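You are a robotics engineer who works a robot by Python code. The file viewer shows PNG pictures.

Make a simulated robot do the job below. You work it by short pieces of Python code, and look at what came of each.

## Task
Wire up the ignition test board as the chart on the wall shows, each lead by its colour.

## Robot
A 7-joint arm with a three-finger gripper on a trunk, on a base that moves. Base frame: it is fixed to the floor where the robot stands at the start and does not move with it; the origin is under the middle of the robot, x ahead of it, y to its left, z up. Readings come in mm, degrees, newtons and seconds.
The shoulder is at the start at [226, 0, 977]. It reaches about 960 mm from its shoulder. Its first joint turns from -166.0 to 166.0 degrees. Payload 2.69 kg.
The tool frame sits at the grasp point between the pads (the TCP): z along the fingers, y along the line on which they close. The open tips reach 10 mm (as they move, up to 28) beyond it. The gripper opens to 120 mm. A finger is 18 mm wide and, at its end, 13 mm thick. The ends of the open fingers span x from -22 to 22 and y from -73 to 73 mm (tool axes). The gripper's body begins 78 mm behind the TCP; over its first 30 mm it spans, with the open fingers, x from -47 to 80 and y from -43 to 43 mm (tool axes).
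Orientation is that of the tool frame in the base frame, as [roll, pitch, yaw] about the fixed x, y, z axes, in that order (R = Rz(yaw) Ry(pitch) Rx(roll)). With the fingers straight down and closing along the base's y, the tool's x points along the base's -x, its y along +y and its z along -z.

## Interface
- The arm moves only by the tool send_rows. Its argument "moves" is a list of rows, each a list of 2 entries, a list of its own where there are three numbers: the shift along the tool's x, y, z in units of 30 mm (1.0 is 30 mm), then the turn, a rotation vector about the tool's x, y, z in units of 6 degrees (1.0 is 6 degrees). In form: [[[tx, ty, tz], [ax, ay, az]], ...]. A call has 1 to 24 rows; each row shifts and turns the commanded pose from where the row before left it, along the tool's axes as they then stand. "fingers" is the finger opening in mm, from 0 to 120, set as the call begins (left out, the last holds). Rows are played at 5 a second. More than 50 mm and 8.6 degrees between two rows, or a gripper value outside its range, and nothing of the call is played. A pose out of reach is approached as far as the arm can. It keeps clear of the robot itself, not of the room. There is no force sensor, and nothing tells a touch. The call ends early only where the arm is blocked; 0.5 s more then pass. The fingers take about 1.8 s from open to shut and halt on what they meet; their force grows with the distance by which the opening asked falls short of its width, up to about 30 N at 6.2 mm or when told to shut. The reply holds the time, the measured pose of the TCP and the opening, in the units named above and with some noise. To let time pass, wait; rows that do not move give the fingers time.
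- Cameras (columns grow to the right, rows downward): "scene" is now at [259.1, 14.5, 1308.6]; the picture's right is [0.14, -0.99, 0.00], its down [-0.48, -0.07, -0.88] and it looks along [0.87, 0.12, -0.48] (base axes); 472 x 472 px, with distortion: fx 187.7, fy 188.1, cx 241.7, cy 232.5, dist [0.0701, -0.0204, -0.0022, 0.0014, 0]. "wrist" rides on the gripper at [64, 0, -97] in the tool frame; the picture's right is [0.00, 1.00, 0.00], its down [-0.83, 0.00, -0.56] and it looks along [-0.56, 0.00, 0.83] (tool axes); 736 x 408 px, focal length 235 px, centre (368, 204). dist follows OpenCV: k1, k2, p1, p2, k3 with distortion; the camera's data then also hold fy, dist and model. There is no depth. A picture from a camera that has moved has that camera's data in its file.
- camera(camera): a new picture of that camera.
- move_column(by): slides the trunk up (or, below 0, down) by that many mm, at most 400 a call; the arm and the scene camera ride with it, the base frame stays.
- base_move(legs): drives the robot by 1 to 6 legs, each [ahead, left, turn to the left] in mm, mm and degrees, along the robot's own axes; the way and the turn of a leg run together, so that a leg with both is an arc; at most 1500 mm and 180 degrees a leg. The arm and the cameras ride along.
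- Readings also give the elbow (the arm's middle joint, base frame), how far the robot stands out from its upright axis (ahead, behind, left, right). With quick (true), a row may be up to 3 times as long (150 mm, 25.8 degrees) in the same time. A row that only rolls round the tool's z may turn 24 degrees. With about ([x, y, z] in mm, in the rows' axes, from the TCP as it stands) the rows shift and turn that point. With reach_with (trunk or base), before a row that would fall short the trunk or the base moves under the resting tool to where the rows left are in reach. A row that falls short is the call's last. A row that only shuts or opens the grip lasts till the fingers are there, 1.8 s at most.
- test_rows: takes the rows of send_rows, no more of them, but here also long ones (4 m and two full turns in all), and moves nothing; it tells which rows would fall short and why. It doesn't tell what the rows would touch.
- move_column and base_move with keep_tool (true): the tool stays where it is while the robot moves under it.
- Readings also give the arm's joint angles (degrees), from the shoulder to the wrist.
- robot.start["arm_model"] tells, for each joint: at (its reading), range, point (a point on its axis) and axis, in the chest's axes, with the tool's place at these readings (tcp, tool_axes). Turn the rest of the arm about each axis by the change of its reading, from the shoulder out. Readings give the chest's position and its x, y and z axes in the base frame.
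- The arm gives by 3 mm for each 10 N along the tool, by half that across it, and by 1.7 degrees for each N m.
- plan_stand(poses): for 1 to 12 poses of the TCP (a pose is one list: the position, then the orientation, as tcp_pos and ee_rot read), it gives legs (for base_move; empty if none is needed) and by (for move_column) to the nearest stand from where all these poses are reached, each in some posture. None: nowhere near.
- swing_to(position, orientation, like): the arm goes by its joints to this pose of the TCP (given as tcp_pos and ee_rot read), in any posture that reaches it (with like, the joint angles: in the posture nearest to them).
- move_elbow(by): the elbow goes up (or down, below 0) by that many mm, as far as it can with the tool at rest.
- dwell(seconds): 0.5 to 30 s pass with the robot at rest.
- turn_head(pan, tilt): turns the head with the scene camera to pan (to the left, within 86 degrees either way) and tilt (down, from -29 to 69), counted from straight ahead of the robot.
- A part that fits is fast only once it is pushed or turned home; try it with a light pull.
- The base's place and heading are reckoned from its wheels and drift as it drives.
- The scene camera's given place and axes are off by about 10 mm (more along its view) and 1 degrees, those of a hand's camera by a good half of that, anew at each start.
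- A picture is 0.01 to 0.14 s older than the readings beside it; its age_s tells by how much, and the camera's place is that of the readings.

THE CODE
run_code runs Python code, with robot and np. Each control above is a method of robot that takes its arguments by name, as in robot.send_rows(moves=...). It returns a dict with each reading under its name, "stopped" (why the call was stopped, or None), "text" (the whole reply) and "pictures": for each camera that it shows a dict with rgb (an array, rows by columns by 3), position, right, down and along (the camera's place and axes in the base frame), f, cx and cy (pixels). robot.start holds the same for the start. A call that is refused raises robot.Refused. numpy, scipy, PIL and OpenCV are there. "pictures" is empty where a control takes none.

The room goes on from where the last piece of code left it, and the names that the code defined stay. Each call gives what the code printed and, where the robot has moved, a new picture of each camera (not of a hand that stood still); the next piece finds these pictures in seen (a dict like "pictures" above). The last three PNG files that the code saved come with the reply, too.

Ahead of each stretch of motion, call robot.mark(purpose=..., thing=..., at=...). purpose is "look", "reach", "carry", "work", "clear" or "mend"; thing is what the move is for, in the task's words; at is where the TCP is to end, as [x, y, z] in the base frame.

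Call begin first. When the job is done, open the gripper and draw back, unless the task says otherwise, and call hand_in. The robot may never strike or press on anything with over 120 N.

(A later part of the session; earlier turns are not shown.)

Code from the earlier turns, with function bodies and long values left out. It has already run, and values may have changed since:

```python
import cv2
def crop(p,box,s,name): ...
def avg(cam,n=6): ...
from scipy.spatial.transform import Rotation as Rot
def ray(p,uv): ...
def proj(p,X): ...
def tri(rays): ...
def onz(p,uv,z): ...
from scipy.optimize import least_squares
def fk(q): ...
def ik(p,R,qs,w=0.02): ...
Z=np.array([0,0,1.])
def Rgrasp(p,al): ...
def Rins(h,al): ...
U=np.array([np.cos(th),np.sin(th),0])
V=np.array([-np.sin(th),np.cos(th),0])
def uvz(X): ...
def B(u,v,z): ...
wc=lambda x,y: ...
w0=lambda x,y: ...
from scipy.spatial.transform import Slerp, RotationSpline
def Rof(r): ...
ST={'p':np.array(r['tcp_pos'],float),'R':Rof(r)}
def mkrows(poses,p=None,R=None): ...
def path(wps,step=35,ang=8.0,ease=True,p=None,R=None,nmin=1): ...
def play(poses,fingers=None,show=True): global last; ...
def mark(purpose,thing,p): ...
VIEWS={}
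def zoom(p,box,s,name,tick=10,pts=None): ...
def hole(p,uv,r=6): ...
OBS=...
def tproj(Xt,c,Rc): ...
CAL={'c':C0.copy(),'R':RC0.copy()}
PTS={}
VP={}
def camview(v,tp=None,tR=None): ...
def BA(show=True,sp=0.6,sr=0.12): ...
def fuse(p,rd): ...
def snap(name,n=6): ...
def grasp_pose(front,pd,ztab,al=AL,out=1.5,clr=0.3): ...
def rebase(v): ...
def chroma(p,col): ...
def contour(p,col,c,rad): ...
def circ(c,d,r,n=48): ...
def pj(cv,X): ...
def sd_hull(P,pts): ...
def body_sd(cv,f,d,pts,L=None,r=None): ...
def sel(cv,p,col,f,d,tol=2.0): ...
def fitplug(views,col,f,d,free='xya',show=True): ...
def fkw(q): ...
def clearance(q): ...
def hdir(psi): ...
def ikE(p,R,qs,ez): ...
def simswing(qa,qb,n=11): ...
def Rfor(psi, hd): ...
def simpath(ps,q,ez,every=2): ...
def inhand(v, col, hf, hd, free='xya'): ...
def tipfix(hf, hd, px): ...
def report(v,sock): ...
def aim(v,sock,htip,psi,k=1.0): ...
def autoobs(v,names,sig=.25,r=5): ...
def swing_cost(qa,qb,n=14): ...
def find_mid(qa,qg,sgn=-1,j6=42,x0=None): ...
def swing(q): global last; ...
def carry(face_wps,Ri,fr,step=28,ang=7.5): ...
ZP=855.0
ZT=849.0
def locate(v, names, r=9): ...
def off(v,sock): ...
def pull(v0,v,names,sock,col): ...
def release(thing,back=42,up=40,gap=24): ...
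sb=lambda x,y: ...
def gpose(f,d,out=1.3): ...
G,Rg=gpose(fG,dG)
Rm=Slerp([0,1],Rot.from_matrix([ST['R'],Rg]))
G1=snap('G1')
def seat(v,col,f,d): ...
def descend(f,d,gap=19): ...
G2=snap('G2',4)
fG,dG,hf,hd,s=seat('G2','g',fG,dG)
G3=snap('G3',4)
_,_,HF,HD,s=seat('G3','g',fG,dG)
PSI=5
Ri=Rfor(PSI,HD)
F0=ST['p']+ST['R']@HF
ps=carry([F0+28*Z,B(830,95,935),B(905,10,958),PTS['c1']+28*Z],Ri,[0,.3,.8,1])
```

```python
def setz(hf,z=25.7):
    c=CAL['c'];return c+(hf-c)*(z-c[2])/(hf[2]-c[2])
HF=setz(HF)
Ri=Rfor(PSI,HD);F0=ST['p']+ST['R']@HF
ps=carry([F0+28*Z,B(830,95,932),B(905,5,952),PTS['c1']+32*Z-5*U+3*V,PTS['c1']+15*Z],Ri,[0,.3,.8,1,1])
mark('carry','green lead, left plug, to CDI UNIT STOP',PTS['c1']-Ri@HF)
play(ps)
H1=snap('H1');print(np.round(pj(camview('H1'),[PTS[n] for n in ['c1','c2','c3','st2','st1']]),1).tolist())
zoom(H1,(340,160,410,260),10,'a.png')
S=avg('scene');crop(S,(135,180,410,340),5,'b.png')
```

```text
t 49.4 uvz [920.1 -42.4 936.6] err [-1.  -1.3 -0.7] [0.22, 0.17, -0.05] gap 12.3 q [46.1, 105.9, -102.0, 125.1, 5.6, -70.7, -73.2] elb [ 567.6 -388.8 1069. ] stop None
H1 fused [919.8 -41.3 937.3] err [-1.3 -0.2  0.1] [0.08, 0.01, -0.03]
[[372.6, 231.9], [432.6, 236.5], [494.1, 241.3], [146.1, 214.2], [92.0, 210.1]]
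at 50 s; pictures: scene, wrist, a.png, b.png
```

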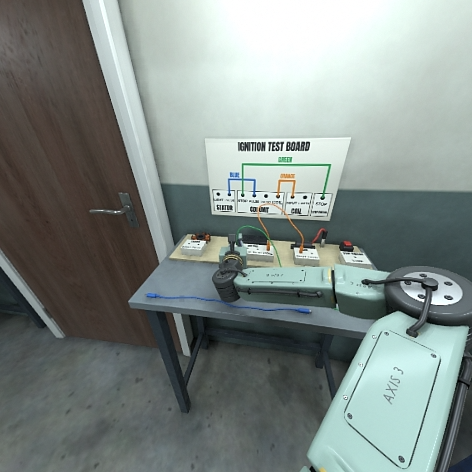

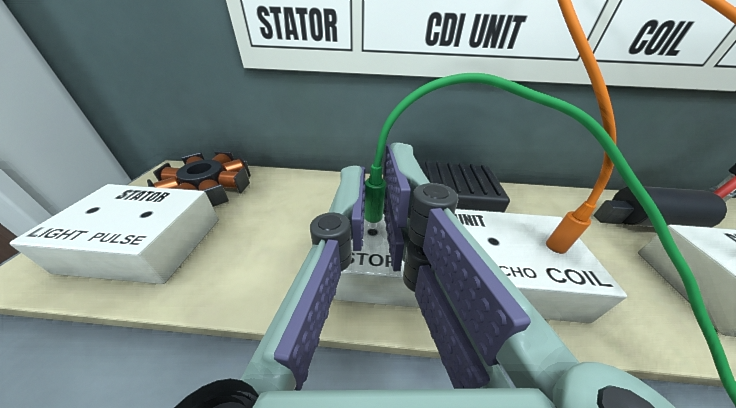

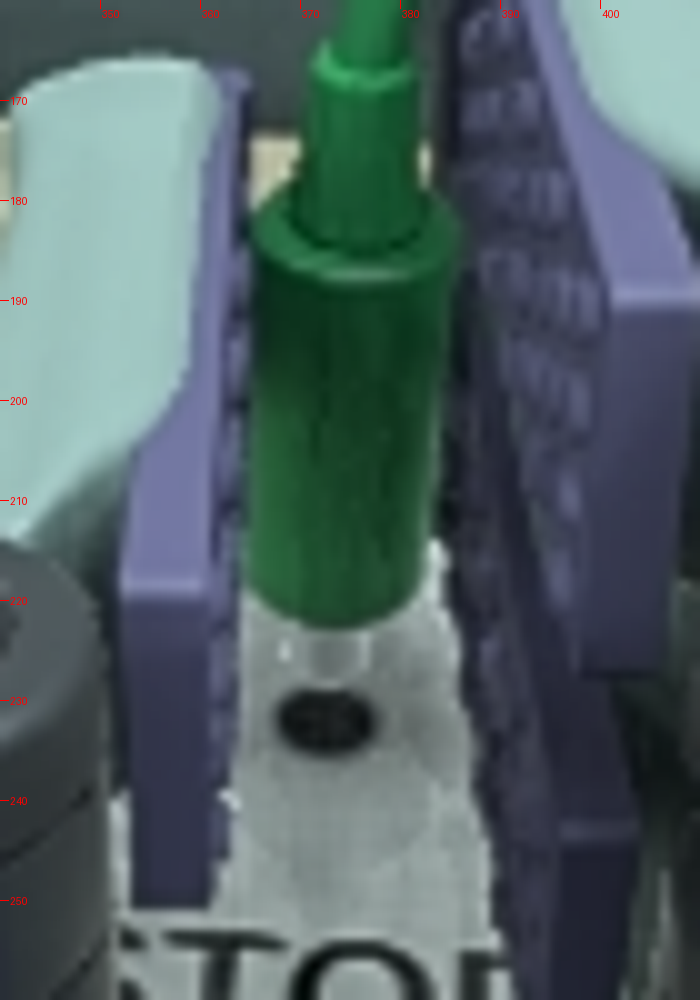

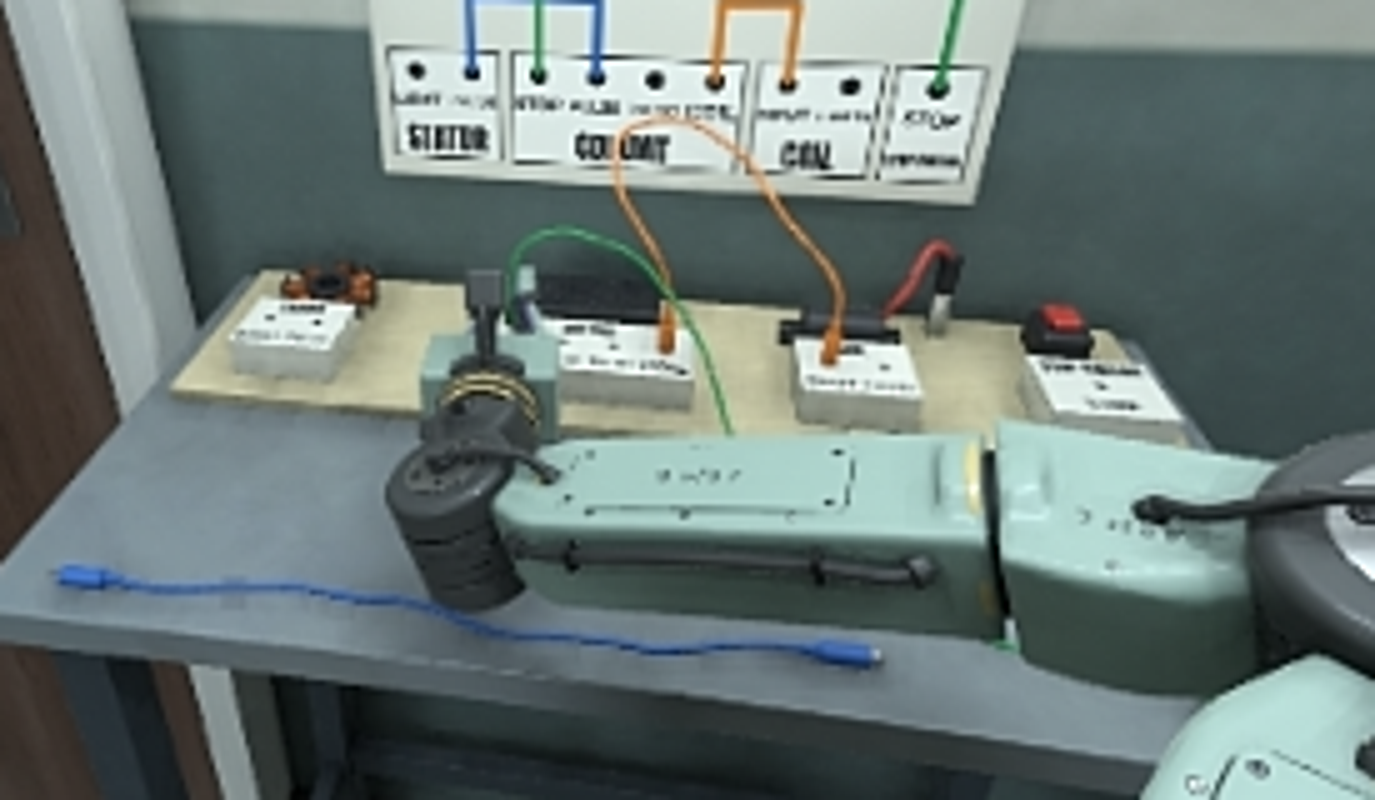

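```python
REF=['c3','st2','st1']
OBS['H1']={'c1':(372.7,232.2,.2)};autoobs('H1',REF,.2,9);BA(False,.7,.15)
HF,HD=inhand('H1','g',HF,HD);HF,HD=tipfix(setz(HF),HD,372.8)
report('H1','c1')
def start_in(v0,v,sock,ref,depth=6.0,k=0.5):
    # k: share of the present tracking error that is expected to stay
    tp,tR=VP[v0];T=tp+tR@(HF+10*HD)-PTS[sock];e=tp-ST['p']
    c=(-T+(1-k)*e)*[1,1,0]; h=T[2]-e[2]
    zs=[max(h-2,0.5),h+1.5,h+depth]
    play([(ST['p']+c-z*Z,ST['R']) for z in zs])
    p=snap(v,3);locate(v,ref);report(v,sock)
    zoom(p,(340,160,410,260),10,'a.png',pts=pj(camview(v),PTS[sock]))
    o=off(v,sock);return o[2]<8.3 and np.hypot(*o[:2])<1.3
def press(v,sock,ref,col,give=9.3):
    dz=(ST['p']+ST['R']@HF-PTS[sock])[2]+give
    play([(ST['p']-k*dz*Z,ST['R']) for k in (.3,.6,.85,1)])
    p=snap(v,3);locate(v,ref);inhand(v,col,HF,HD);report(v,sock)
    zoom(p,(340,160,410,260),10,'b.png',pts=pj(camview(v),PTS[sock]));print('hole px',pj(camview(v),PTS[sock]))
if np.hypot(*off('H1','c1')[:2])<1.8:
    mark('work','green lead, left plug, into CDI UNIT STOP',ST['p']-15*Z)
    if start_in('H1','H2','c1',REF): press('H3','c1',REF,'g')
```

```text
cam [0.15, -5.2, 4.27, 0.05, 0.53, 0.24] sd [0.31, 0.25, 0.35, 0.11, 0.09, 0.06] fo [0.2 0.3] zt [ 8.3 26.4 26.4] [0.4 0.6 0.7] cost 24.9
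in hand H1 [-24.43, -0.76, 25.63] [-0.995, -0.034, 0.089] tip px [[372.26, 225.99]]
H1 tip-hole uvz [-1.01, 0.17, 5.79] face [-1.01, 0.18, 15.79] axis [0.0, -0.0, -1.0] track err [-1.3 -0.4  0.4]
t 50.6 uvz [919.7 -41.9 929.2] err [-1.7 -0.4  3.3] [0.16, -0.28, -0.04] gap 12.3 q [45.8, 104.8, -103.2, 124.9, 3.5, -71.1, -72.8] elb [ 573.6 -386.8 1061.5] stop None
H2 fused [920.4 -41.7 928.5] err [-1.  -0.2  2.6] [0.02, -0.35, -0.04]
H2 tip-hole uvz [-0.11, -0.17, -3.07] face [-0.18, -0.17, 6.93] axis [0.006, -0.0, -1.0] track err [-1.  -0.4  2.8]
t 51.7 uvz [920.3 -43.3 922. ] err [-1.2 -1.8  9.4] [0.33, -1.29, -0.03] gap 12.3 q [45.4, 103.4, -104.5, 124.6, 0.8, -71.7, -72.1] elb [ 574.1 -387.3 1055. ] stop None
H3 fused [920.4 -43.  922.1] err [-1.  -1.6  9.5] [0.19, -1.37, 0.06]
skip c3 [500.9 226.4] (np.float64(503.2575931656876), np.float64(225.3704575357189))
in hand H3 [-24.04, -0.58, 25.66] [-0.995, -0.044, 0.089] tip px [[372.41, 225.5]]
H3 tip-hole uvz [-0.01, -0.7, -9.29] face [-0.24, -0.71, 0.71] axis [0.024, 0.001, -1.0] track err [-1.5 -1.   9.4]
hole px [[372.2 216.2]]
at 52 s; pictures: scene, wrist, a.png, b.png
```

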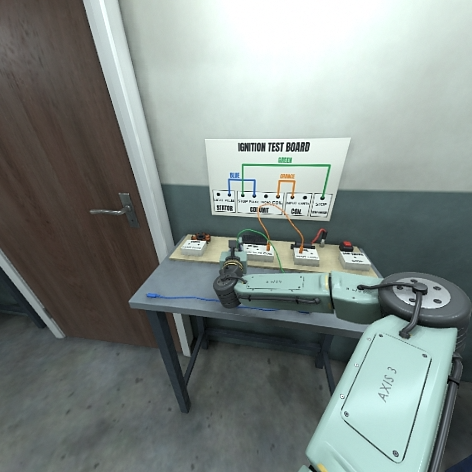

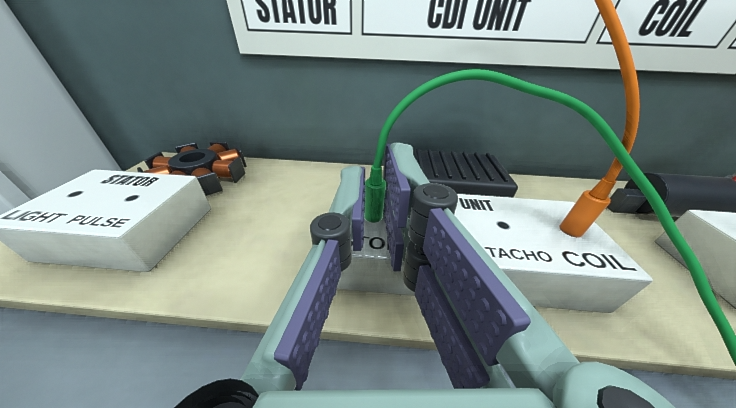

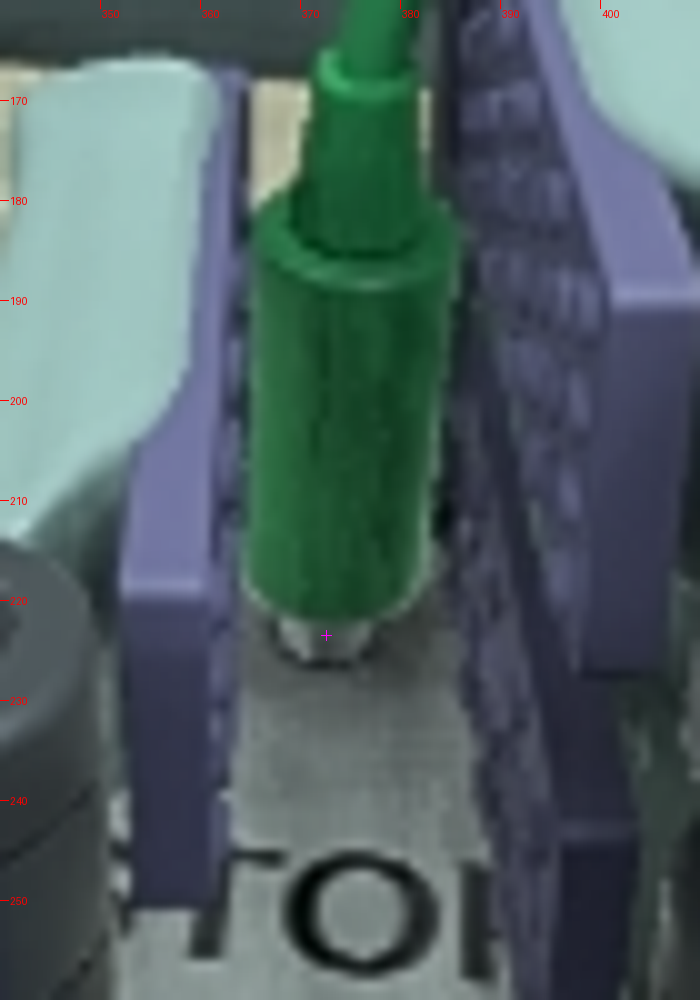

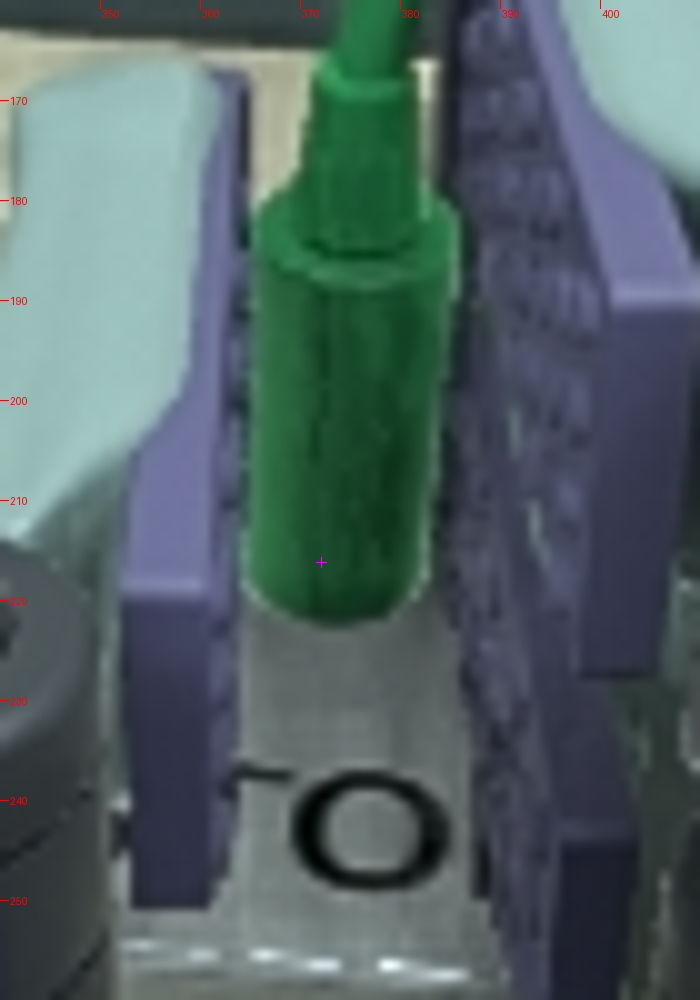

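```python
def autoobs(v,names,sig=.25,r=5,tol=4.0):
    o=OBS.setdefault(v,{}); cv=camview(v)
    for n in names:
        u=pj(cv,PTS[n])[0]
        if r+3<u[0]<733-r and r+3<u[1]<405-r:
            h=hole(VIEWS[v],u,r)
            if np.hypot(*(np.array(h)-u))<tol: o[n]=(*h,sig)
            else: print('skip',n,u,h)
locate('H3',REF);report('H3','c1');print(pj(camview('H3'),PTS['c1']))
if off('H3','c1')[2]<0.75:
    rise=pull('H3','H4',REF,'c1','g');print('rise',rise)
    if rise<0.6:
        release('green lead, left plug')
        I1=snap('I1');locate('I1',REF)
        zoom(I1,(330,160,410,260),9,'a.png',pts=pj(camview('I1'),circ(PTS['c1'],Z,6,8)))
        S=avg('scene');crop(S,(135,180,410,340),5,'b.png')
```

```text
H3 tip-hole uvz [0.31, -0.09, -9.88] face [0.07, -0.12, 0.12] axis [0.024, 0.003, -1.0] track err [-1.2 -0.4  8.8]
[[373.1 215.9]]
t 52.4 uvz [920.2 -41.1 922.7] err [-1.2  0.4 -1.1] [0.25, 0.28, 0.15] gap 12.3 q [45.8, 104.4, -103.5, 124.7, 3.7, -70.7, -72.9] elb [ 572.7 -386.3 1060.5] stop None
H4 fused [921.1 -41.2 922.7] err [-0.3  0.3 -1.1] [0.13, 0.28, 0.13]
in hand H4 [-24.1, -0.5, 25.67] [-0.995, -0.04, 0.089] tip px [[372.58, 225.57]]
H4 tip-hole uvz [0.12, -0.01, -9.87] face [0.17, -0.01, 0.13] axis [-0.005, 0.001, -1.0] track err [-0.4 -0.3 -1.7]
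rise 0.013548138499345441
t 53.2 uvz [921.2 -43.5 922.8] err [-0.2 -2.   0.5] [0.31, -0.01, -0.15] gap 23.5 q [45.9, 104.1, -103.7, 124.7, 3.0, -70.8, -72.7] elb [ 571.2 -384.  1056.8] stop None
t 54.7 uvz [877.8 -44.3 961.7] err [-1.7  0.7 -2.1] [0.32, -0.11, -0.05] gap 23.5 q [50.1, 108.2, -97.5, 132.8, 9.2, -74.3, -74.3] elb [ 553.7 -398.8 1086.3] stop None
I1 fused [878.4 -44.6 961.8] err [-1.2  0.4 -2. ] [0.17, -0.09, 0.02]
skip c3 [463.7 224.6] (np.float64(455.2154194854907), np.float64(230.06187002825337))
at 55 s; pictures: scene, wrist, a.png, b.png
```

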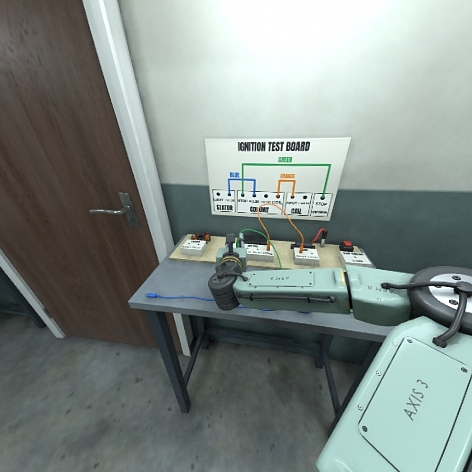

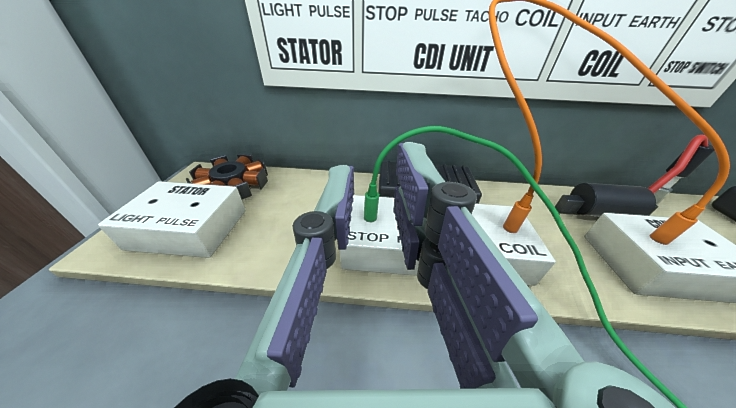

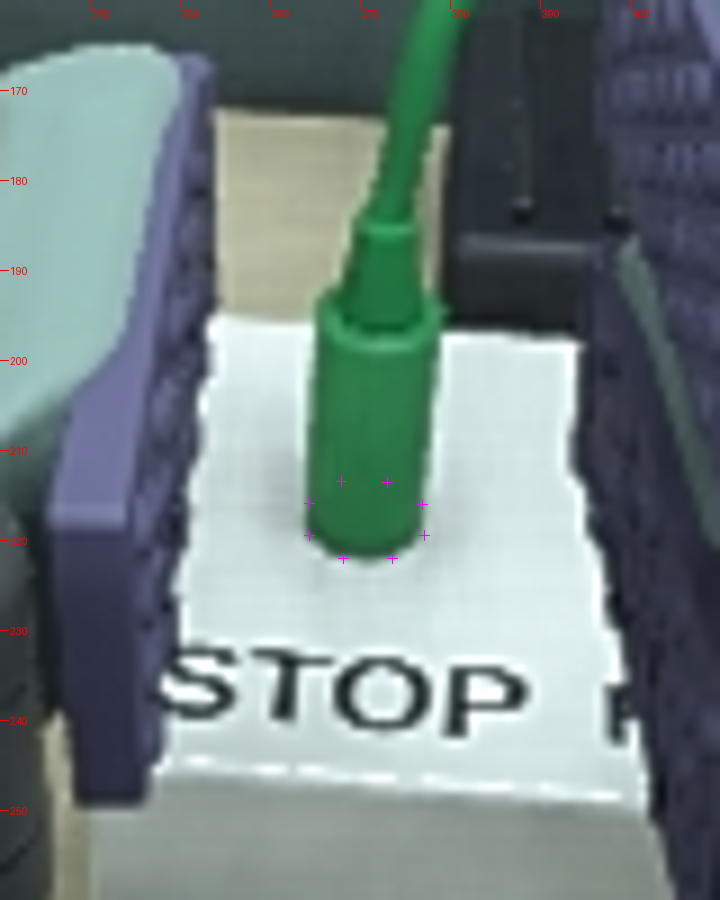

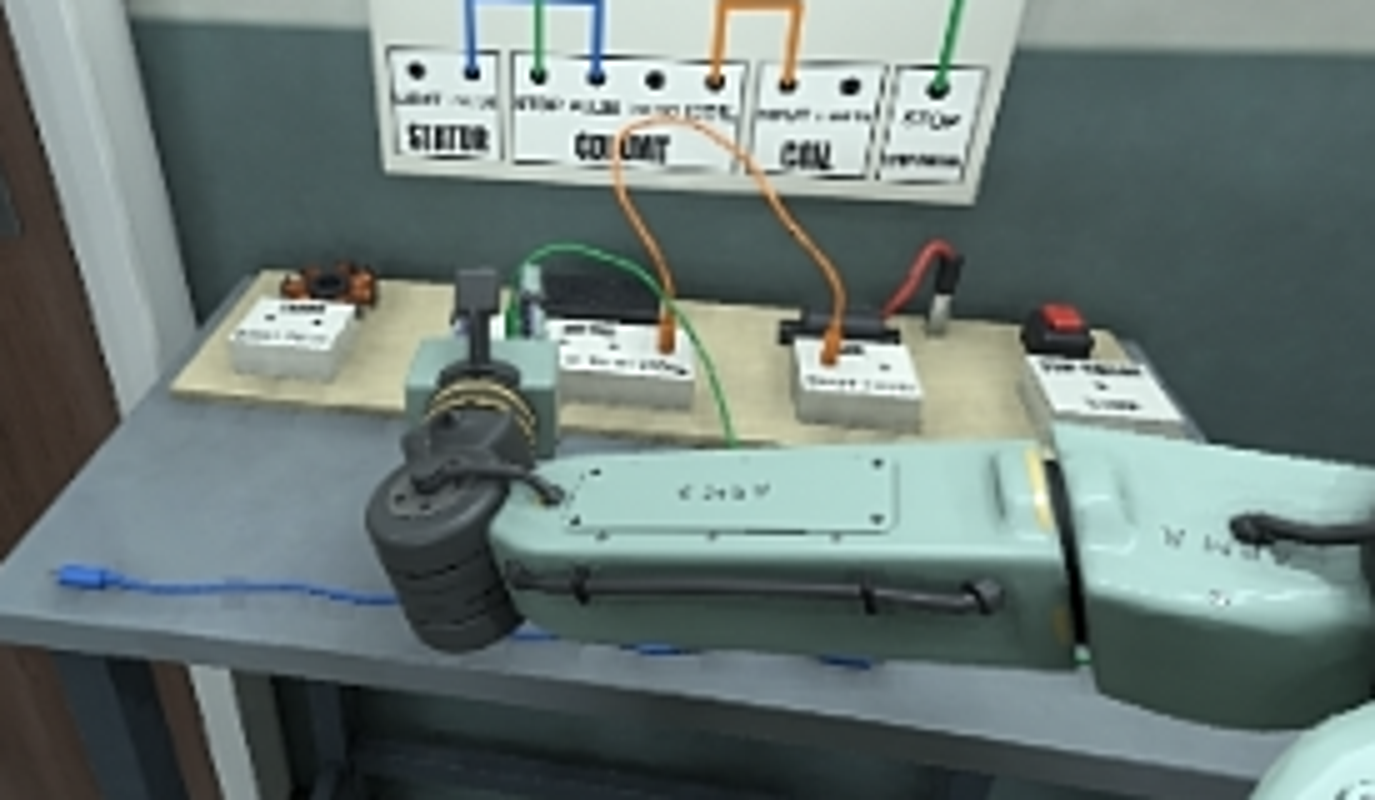

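```python
r1=onz(camview('D3'),(539.5,289),ZP);print(uvz(r1))
fB,dB=fitplug(['D3'],'b',r1+25*V,V,'xya')
print(pj(camview('G2'),[fB,fB-25*dB]))
fB2,dB2=fitplug(['G3'],'b',fB,dB,'xya')
fB=B(708.5,(r1@V)+25,ZP);dB=V-0.03*U;dB/=np.linalg.norm(dB)
G,Rg=gpose(fB,dB)
Rm=Slerp([0,1],Rot.from_matrix([ST['R'],Rg]))
ps=path([(B(790,75,955),Rm(.5).as_matrix()),(G+48*Z-14*V+10*U,Rm(.9).as_matrix()),(G+22*Z,Rg)],step=30)
t=robot.test_rows(moves=mkrows(ps));print(len(ps),t['text']);simpath(ps,last['joint angles'],(1086,1080),3)
```

```text
[707.4 176.9 855. ]
front [707.79, 205.9, 855.0] dir [0.127, 0.992, 0.0] L 24.9 r 5.9 rms 0.48 mean -0.57 [45]
[[489.2 262.8]
 [501.5 240.7]]
front [707.64, 205.54, 855.0] dir [0.019, 1.0, 0.0] L 24.9 r 5.9 rms 0.4 mean -0.29 [79]
17 every row is in reach
0 [873.4 -36.4 963.8] [ 47.5 107.9 -95.2 132.4  14.7 -78.4 -74.4] low 927 clr 151
3 [839.7   9.7 961.7] [ 33.6 106.9 -86.3 127.2  38.9 -97.6 -65.9] low 927 clr 208
6 [806.2  54.1 957.5] [  21.8  106.1  -80.3  116.9   58.5 -108.7  -52.5] low 918 clr 239
9 [771.8  97.7 951.4] [  13.6  105.6  -76.8  105.8   75.4 -112.4  -37. ] low 912 clr 236
12 [736.4 140.5 939. ] [   9.5  105.3  -75.8   97.7   90.8 -108.6  -20.7] low 903 clr 235
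15 [711.7 172.6 909.2] [ 11.2 105.5 -79.6  95.  105.  -95.3  -7.7] low 879 clr 234
16 [709.3 176.2 900.6] [ 12.  105.5 -81.   95.3 107.  -92.2  -6.2] low 871 clr 233
at 55 s; pictures: scene, wrist
```

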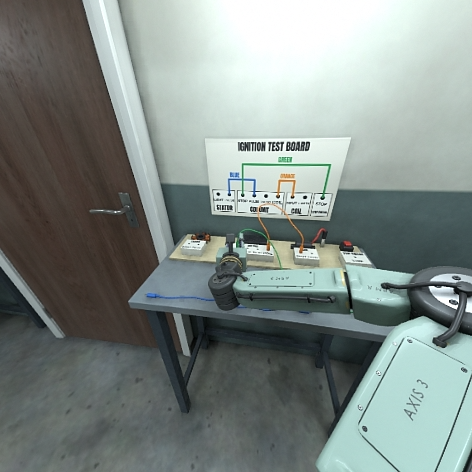

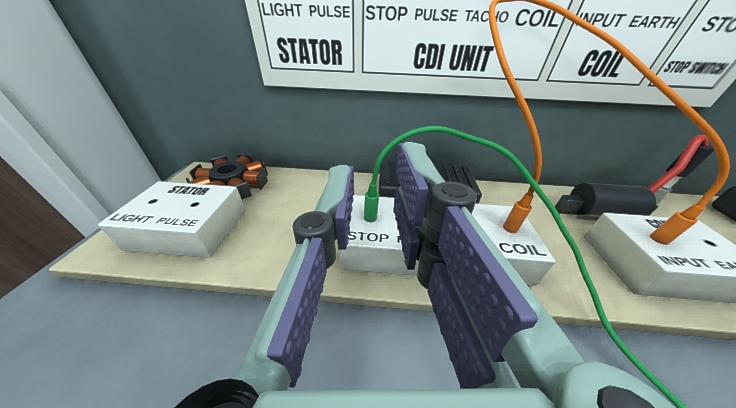

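```python
fB=B(707.7,204,ZP);dB=V+0.02*U;dB/=np.linalg.norm(dB)
G,Rg=gpose(fB,dB)
Rm=Slerp([0,1],Rot.from_matrix([ST['R'],Rg]))
ps=path([(B(790,75,955),Rm(.5).as_matrix()),(G+48*Z-14*V+10*U,Rm(.9).as_matrix()),(G+22*Z,Rg)],step=30)
mark('reach','blue lead, left plug',G)
play(ps,fingers=24)
J1=snap('J1')
fB,dB=fitplug(['J1'],'b',fB,dB,'xya');fitplug(['J1'],'b',fB,dB,'xyza')
zoom(J1,(310,100,470,250),7,'a.png',pts=pj(camview('J1'),[fB,fB-25*dB,fB+10*dB]))
```

```text
t 58.6 uvz [704.1 178.2 901.6] err [-3.1 -0.1  1. ] [0.1, 0.1, -0.05] gap 23.5 q [11.1, 101.2, -76.9, 96.3, 103.0, -96.5, -1.1] elb [ 656.9 -191.4 1055.7] stop None
J1 fused [703.9 177.8 901.1] err [-3.3 -0.5  0.5] [0.07, 0.11, 0.13]
front [708.45, 200.71, 855.0] dir [-0.016, 1.0, 0.0] L 24.9 r 5.9 rms 0.2 mean -0.28 [177]
front [708.45, 203.25, 851.46] dir [-0.017, 1.0, 0.0] L 24.9 r 5.9 rms 0.19 mean -0.04 [177]
at 59 s; pictures: scene, wrist, a.png
```

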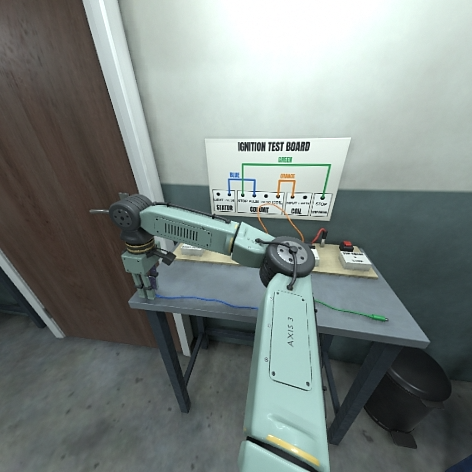

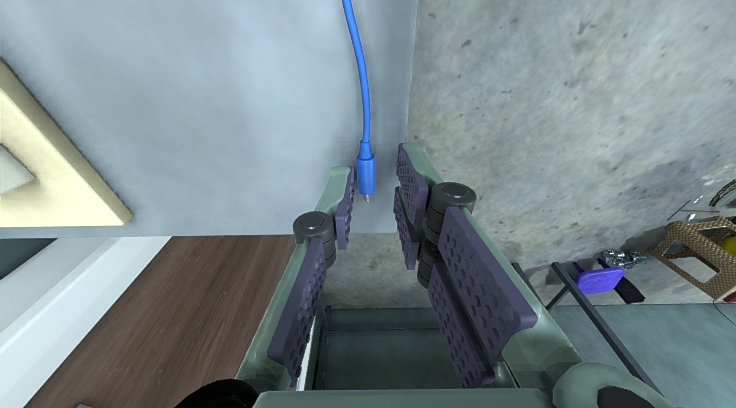

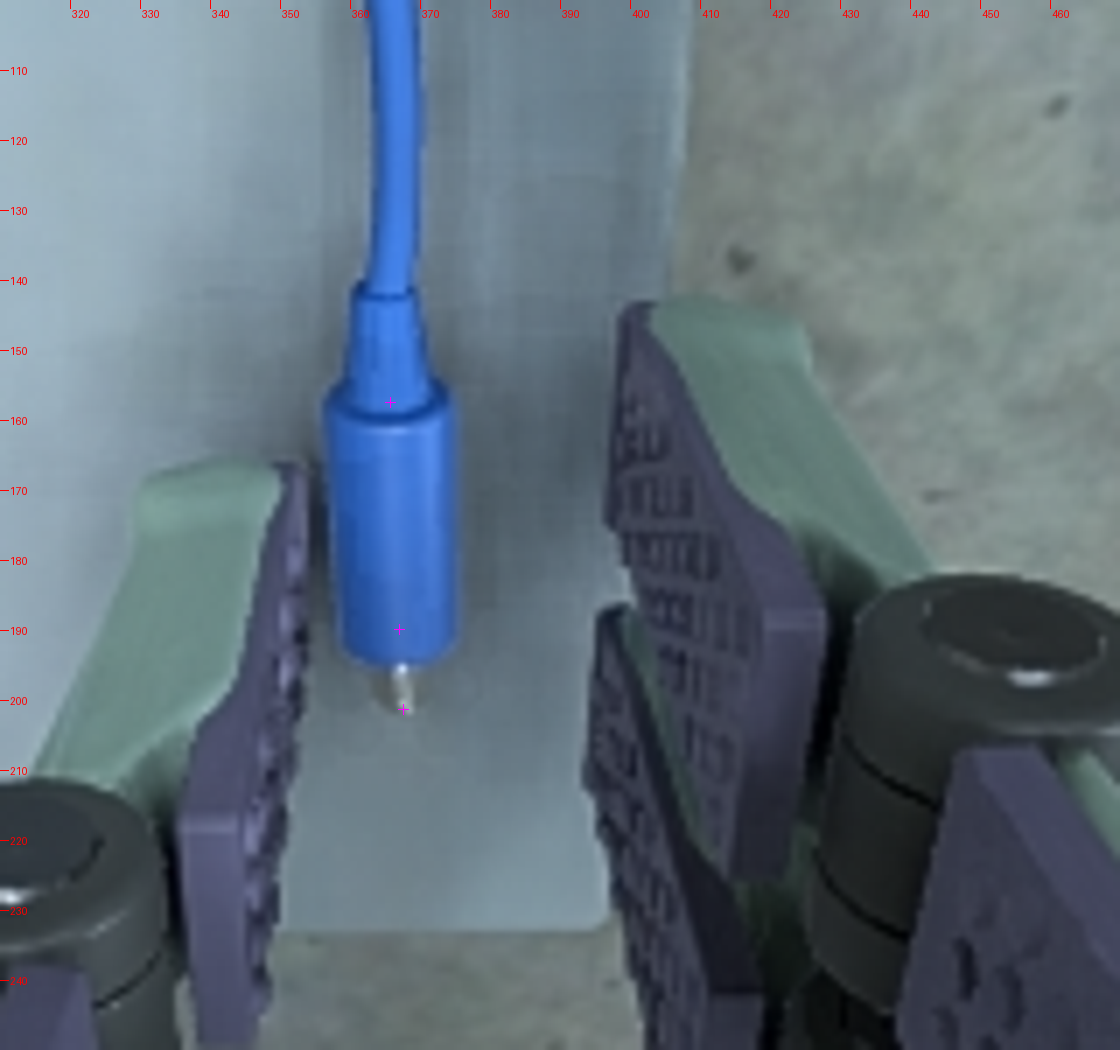

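```python
descend(fB+1.3*U+0.8*V,dB,20)
J2=snap('J2',4);VP['J2']=(J2['tp'],J2['tR'])
fB,dB,hf,hd,s=seat('J2','b',fB,dB)
zoom(J2,(310,100,470,250),6,'a.png')
if 25.2<s<28.6 and VP['J2'][0][2]<880 and abs(hf[1])<2.8:
    play([(ST['p'],ST['R'])],fingers=0)
    J3=snap('J3',4);VP['J3']=(J3['tp'],J3['tR'])
    _,_,HF,HD,s=seat('J3','b',fB,dB)
    zoom(J3,(310,100,470,250),6,'b.png')
```

```text
t 59.8 uvz [708.2 176.1 878.6] err [-2.   0.7  1.7] [0.09, 0.3, 0.18] gap 19.7 q [11.8, 99.9, -78.7, 96.8, 102.0, -94.8, -4.0] elb [ 657.3 -197.1 1046.5] stop None
J2 fused [708.6 175.2 878.6] err [-1.6 -0.3  1.7] [0.06, 0.3, 0.25]
front [708.2, 200.76, 855.0] dir [-0.01, 1.0, 0.0] L 24.9 r 5.9 rms 0.22 mean -0.27 [185]
J2 z 878.6 hf [-23.4  -0.3  25.8] [-0.996, -0.01, 0.088] s 25.6
t 60.8 uvz [706.9 176.5 879.8] err [-3.2  1.1  2.9] [-0.01, 0.5, 0.1] gap 11.9 q [11.7, 99.8, -78.7, 96.8, 102.1, -94.9, -4.0] elb [ 657.3 -197.1 1046.5] stop None
J3 fused [707.1 175.4 878.9] err [-3. -0.  2.] [-0.04, 0.52, 0.28]
front [706.85, 201.8, 855.0] dir [0.025, 1.0, 0.0] L 24.9 r 5.9 rms 0.3 mean 0.34 [196]
J3 z 878.9 hf [-24.2  -0.5  26.1] [-0.995, -0.047, 0.086] s 26.4
at 61 s; pictures: scene, wrist, a.png, b.png
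```

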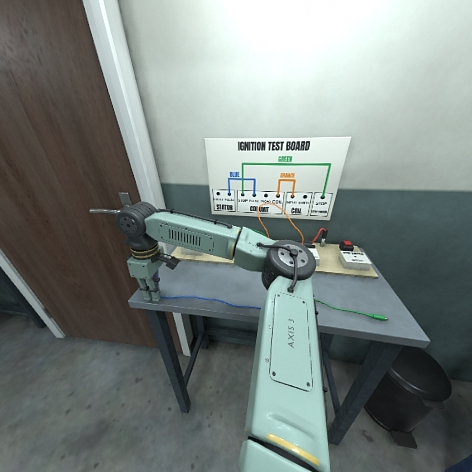

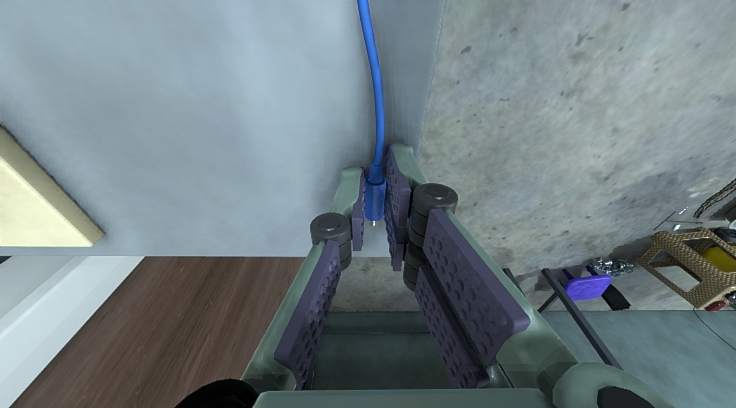

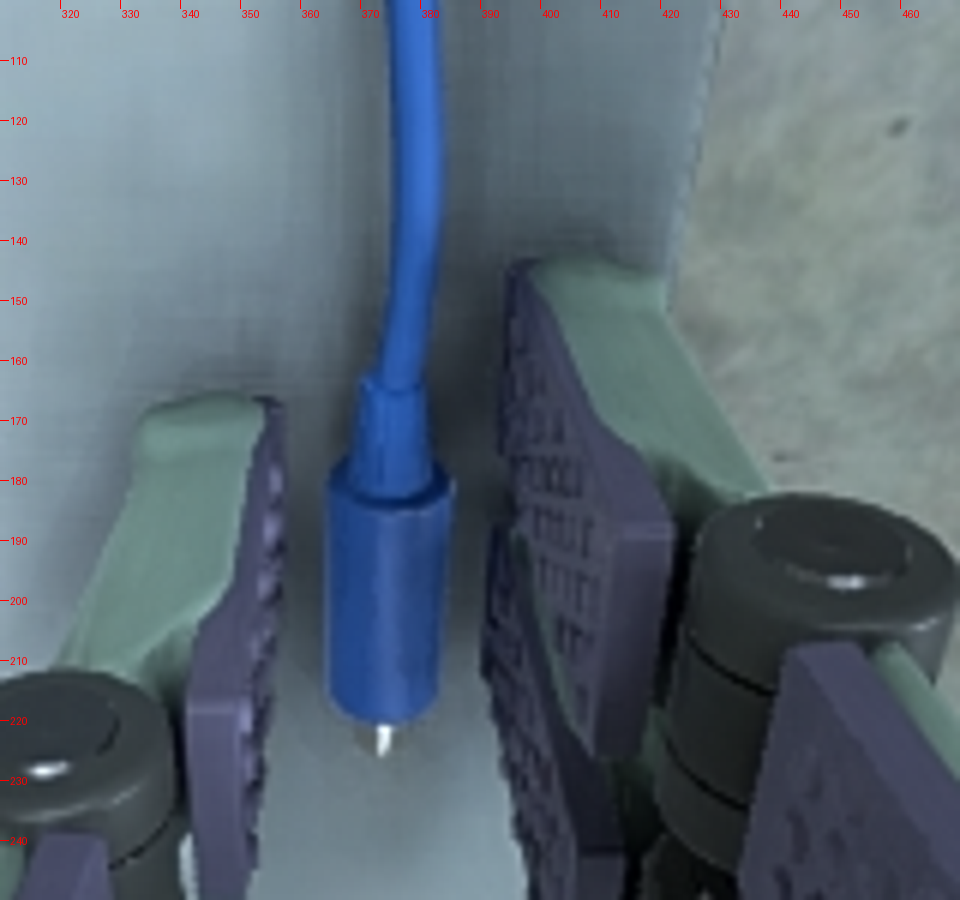

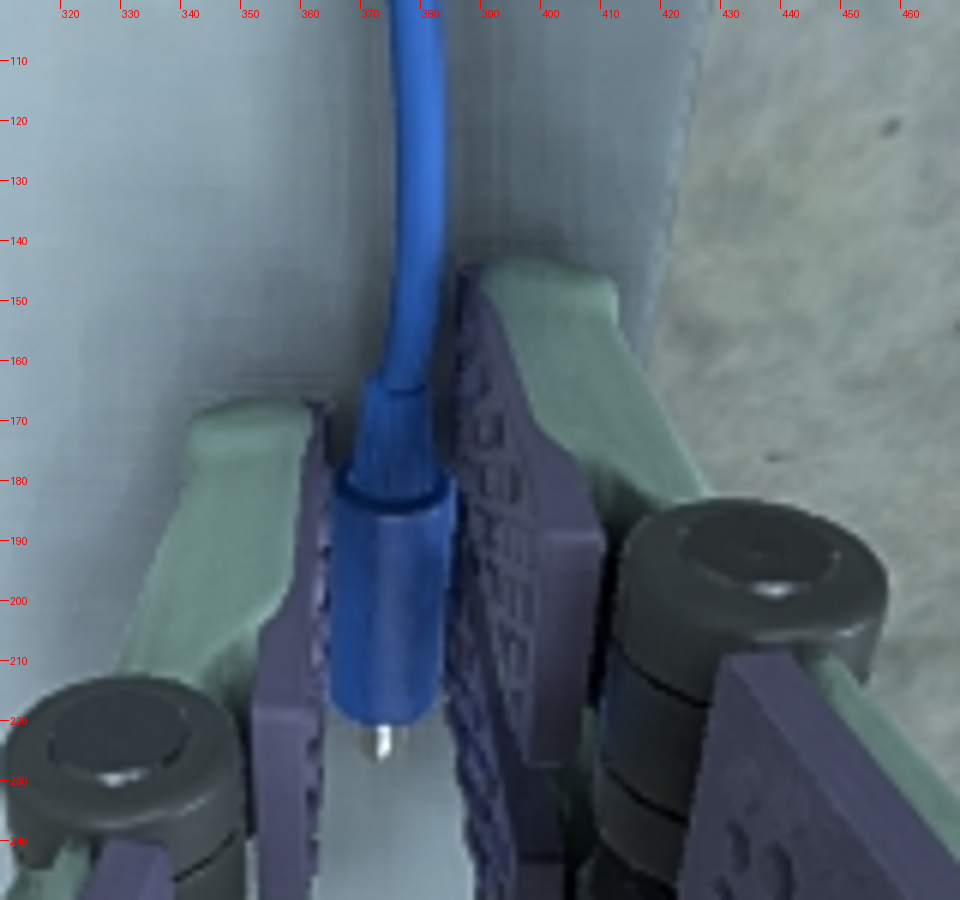

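```python
HF=np.array([-23.0,-0.3,25.7]);HD=np.array([-0.996,-0.022,0.087]);HD/=np.linalg.norm(HD)
PSI=10
Ri=Rfor(PSI,HD);F0=ST['p']+ST['R']@HF
ps=carry([F0+26*Z+3*U,B(775,160,915),B(885,128,945),PTS['st2']+32*Z-6*U,PTS['st2']+15*Z+1.0*U],Ri,[0,.3,.8,1,1])
t=robot.test_rows(moves=mkrows(ps));print(len(ps),t['text']);simpath(ps,last['joint angles'],(1046,1070),3)
if t['text'].startswith('every row'):
    mark('carry','blue lead, left plug, to STATOR PULSE',PTS['st2']-Ri@HF)
    play(ps)
    K1=snap('K1');print(np.round(pj(camview('K1'),[PTS[n] for n in ['st2','st1','c2','c3']]),1).tolist())
    zoom(K1,(340,160,410,260),10,'a.png')
    S=avg('scene');crop(S,(135,180,410,340),5,'b.png')
```

```text
20 every row is in reach
0 [711.6 175.7 893.7] [ 11.   99.6 -76.7  95.4 101.4 -97.1  -4.3] low 864 clr 199
3 [737.8 161.2 930.1] [   6.8   99.7  -72.2   93.7   89.4 -109.9  -16.7] low 897 clr 202
6 [776.8 142.5 947.2] [   6.4  100.5  -73.3   96.2   74.5 -114.6  -34. ] low 909 clr 206
9 [809.2 134.4 961.4] [   8.   101.4  -76.8  101.6   59.7 -113.1  -49.8] low 921 clr 210
12 [841.2 128.3 971.8] [  12.3  102.5  -82.1  108.4   45.2 -106.1  -63.3] low 934 clr 214
15 [877.2 121.7 973.6] [ 18.8 103.9 -89.6 113.9  29.6 -93.1 -73.4] low 942 clr 193
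18 [917.8 116.3 948.3] [  23.8  105.7 -102.   114.3   11.1  -76.5  -74.9] low 907 clr 120
19 [922.3 116.4 935.5] [  22.9  106.2 -104.6  113.5   10.1  -75.9  -72.5] low 895 clr 107
t 65.3 uvz [920.7 116.1 935.2] err [-1.6 -0.3 -0.3] [0.04, 0.07, 0.15] gap 11.9 q [22.9, 107.2, -105.1, 114.1, 10.6, -76.0, -71.5] elb [ 637.7 -261.  1073.3] stop None
K1 fused [920.4 115.6 935.2] err [-2.  -0.7 -0.3] [-0.06, 0.04, 0.12]
[[372.0, 229.2], [314.8, 221.2], [717.7, 277.8], [802.2, 289.7]]
at 65 s; pictures: scene, wrist, a.png, b.png
```

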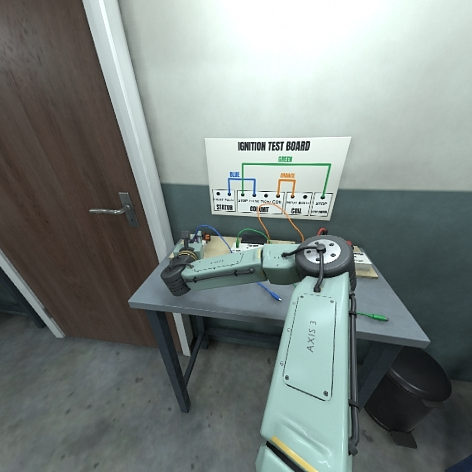

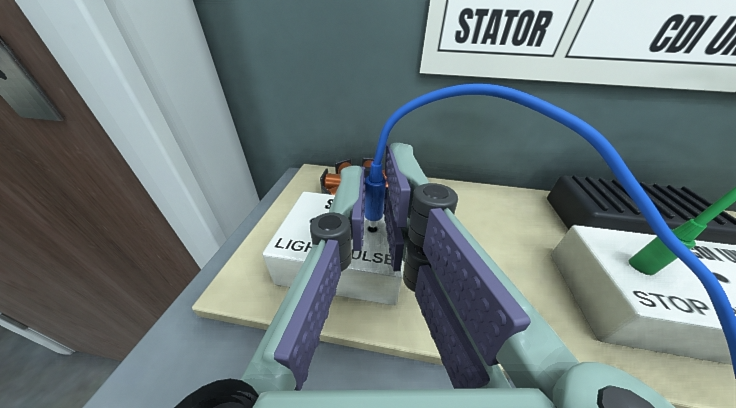

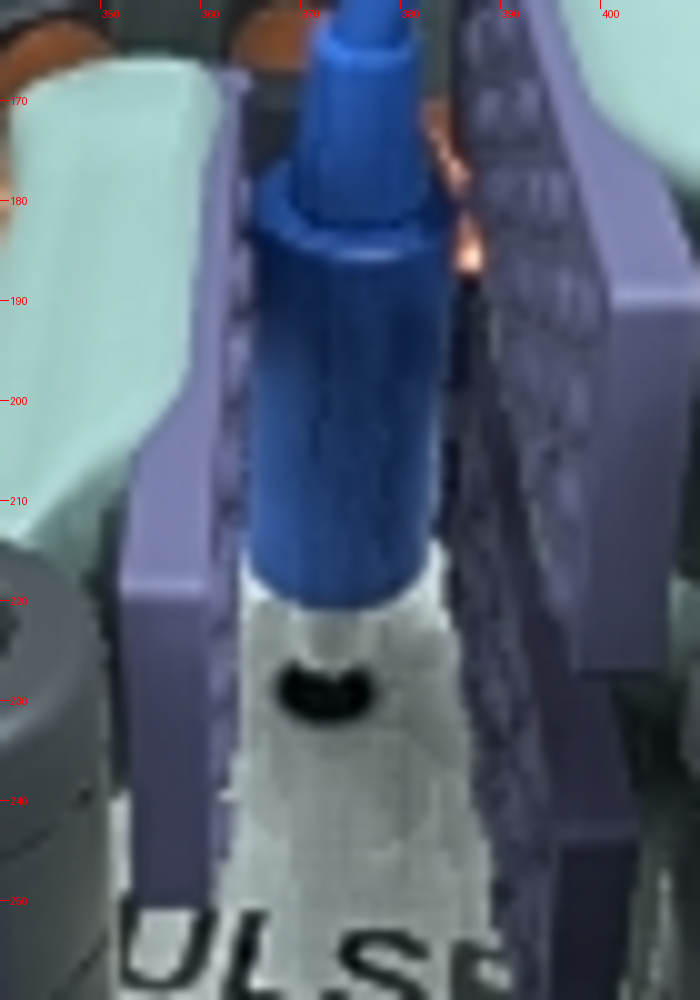

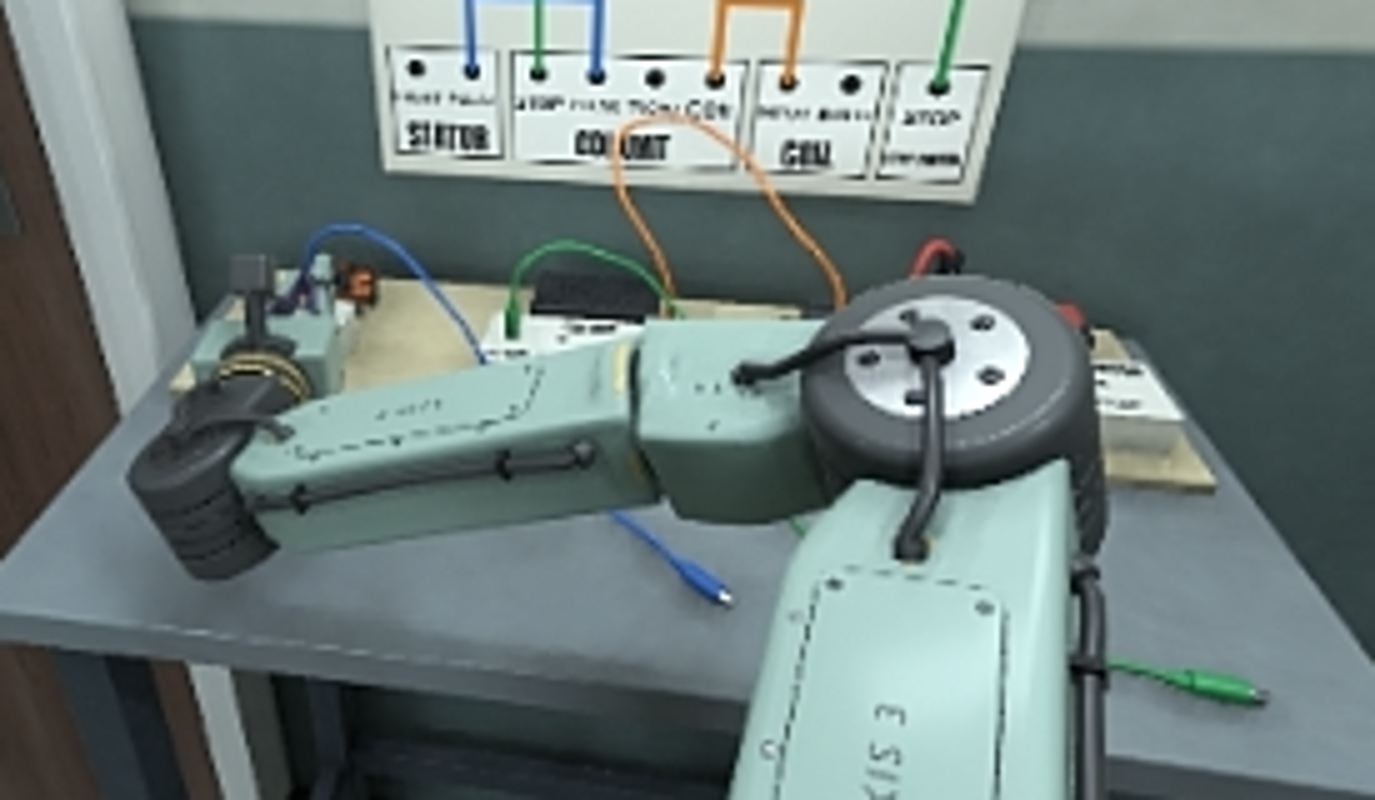

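```python
TREF={}
def setrefs(v,pxs,z=895.0):
    TREF.clear()
    for i,px in enumerate(pxs): TREF['t%d'%i]=(v,onz(camview(v),px,z))
def trackrefs(v,hw=(14,9)):
    out=[];cv=camview(v)
    for n,(v0,X) in TREF.items():
        Q=np.array([X+a*U+b*V for a in(-20,20) for b in(-20,20)])
        Hm=cv2.getPerspectiveTransform((pj(camview(v0),Q)-.5).astype(np.float32),(pj(cv,Q)-.5).astype(np.float32))
        g0=cv2.warpPerspective(VIEWS[v0]['rgb'].astype(np.float32).mean(2),Hm,(736,408),flags=cv2.INTER_CUBIC);g1=VIEWS[v]['rgb'].astype(np.float32).mean(2)
        u=pj(cv,X)[0];x,y=int(u[0]),int(u[1]);a,b=hw;m=5
        if x-a-m<0 or x+a+m>=736 or y-b-m<0 or y+b+m>=408: continue
        c=cv2.matchTemplate(g1[y-b-m:y+b+m+1,x-a-m:x+a+m+1],g0[y-b:y+b+1,x-a:x+a+1],cv2.TM_CCOEFF_NORMED)
        j,i=np.unravel_index(c.argmax(),c.shape)
        if c.max()<.8 or i in(0,2*m) or j in(0,2*m): print('lost',n,round(float(c.max()),2)); continue
        dx=.5*(c[j,i-1]-c[j,i+1])/(c[j,i-1]-2*c[j,i]+c[j,i+1]);dy=.5*(c[j-1,i]-c[j+1,i])/(c[j-1,i]-2*c[j,i]+c[j+1,i])
        out.append((X,u+[i-m+dx,j-m+dy]))
    return out
def locate(v,names,r=9,track=True):
    autoobs(v,names,.2,r); o=OBS[v]; L=[(PTS[n],o[n][:2]) for n in o if n in PTS]
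    if track and TREF and all(t[0]!=v for t in TREF.values()): L+=trackrefs(v)
    tp0,tR0=VIEWS[v]['tp'],VIEWS[v]['tR']
    if not L: VP[v]=(tp0,tR0); return
    X=np.array([l[0] for l in L]);uv=np.array([l[1] for l in L])
    def un(x): return tp0+x[:3],Rot.from_rotvec(np.radians(x[3:])).as_matrix()@tR0
    def f(x):
        tp,tR=un(x); return np.r_[x[:3]/.7,x[3:]/.15,((tproj((X-tp)@tR,CAL['c'],CAL['R'])-uv)/.22).ravel()]
    s=least_squares(f,np.zeros(6),loss='soft_l1',f_scale=2);VP[v]=un(s.x);print('located with',len(L),'res',round(float(np.abs(s.fun[6:]).max()*.22),2))
OBS['K1']={'st2':(372.7,228.9,.2)}
cv=camview('K1');print(pj(cv,PTS['c1']))
f_,d_=fitplug(['K1'],'g',PTS['c1']+.4*Z,-Z,'xy') if False else (0,0)
locate('K1',[])
HF=np.array([-23.15,-0.3,25.7]);HF,HD=tipfix(HF,HD,373.3)
report('K1','st2')
setrefs('K1',[(290,244),(652,299),(676,304)])
zoom(K1,(620,230,736,330),8,'a.png',pts=pj(camview('K1'),np.r_[circ(PTS['c1'],Z,6,8),[PTS['c2']]]))
```

```text
[[639.9 266.9]]
located with 1 res 0.03
K1 tip-hole uvz [-1.22, -0.36, 4.36] face [-1.21, -0.33, 14.36] axis [-0.001, -0.002, -1.0] track err [-2.2 -0.3 -0.5]
at 65 s; pictures: a.png
```

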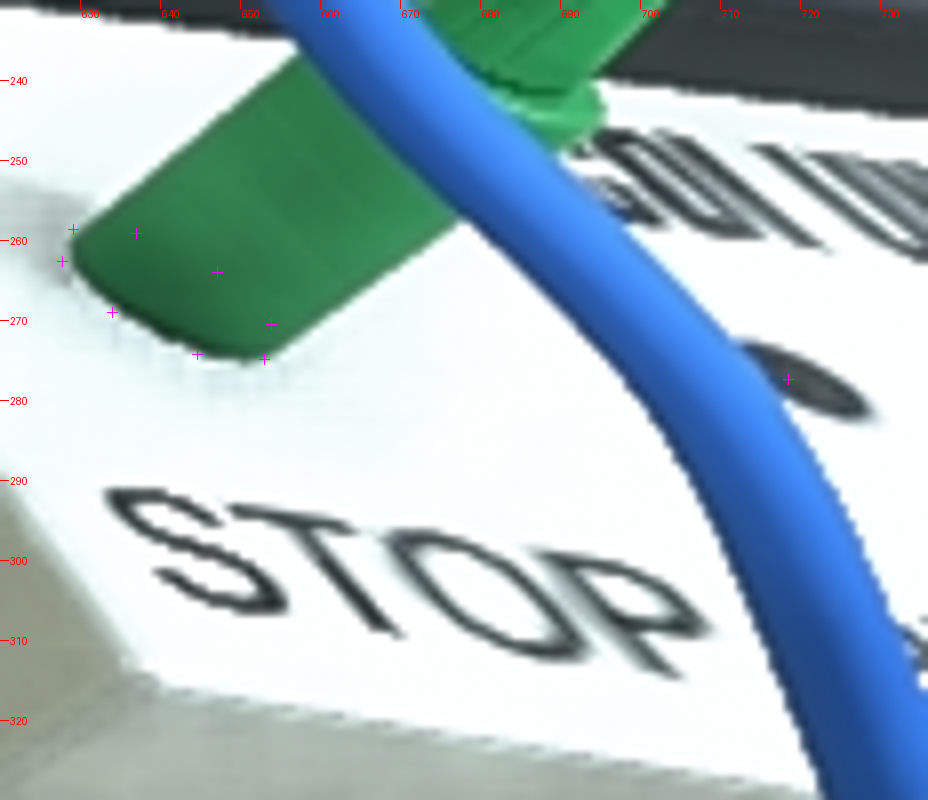

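```python
mark('work','blue lead, left plug, into STATOR PULSE',ST['p']-14*Z)
if start_in('K1','K2','st2',[],k=0.7): press('K3','st2',[],'b')
```

```text
t 66.2 uvz [921.9 116.3 926.8] err [-1.  -0.3  2.1] [0.08, -0.24, 0.16] gap 11.9 q [22.6, 106.2, -106.0, 113.6, 9.1, -76.2, -71.0] elb [ 637.9 -261.4 1069.1] stop None
K2 fused [922.7 116.1 926.8] err [-0.2 -0.5  2.1] [-0.06, -0.28, 0.11]
located with 3 res 0.09
K2 tip-hole uvz [0.73, -0.1, -3.34] face [0.68, -0.07, 6.66] axis [0.005, -0.003, -1.0] track err [-1.  -0.3  2.5]
t 67.3 uvz [920.5 115.5 919.4] err [-2.4 -1.1  8. ] [0.19, -0.96, -0.14] gap 11.9 q [22.1, 105.1, -107.0, 113.3, 7.2, -76.9, -70.3] elb [ 642.4 -257.5 1057. ] stop None
K3 fused [920.8 115.9 919.7] err [-2.1 -0.7  8.4] [0.09, -1.01, -0.08]
located with 3 res 0.1
in hand K3 [-22.76, -0.76, 25.67] [-0.995, -0.038, 0.087] tip px [[372.23, 223.97]]
K3 tip-hole uvz [0.54, -0.01, -10.1] face [0.36, -0.0, -0.1] axis [0.018, -0.001, -1.0] track err [-1.6 -0.2  8.8]
hole px [[373.7 214.2]]
at 67 s; pictures: scene, wrist, a.png, b.png
```

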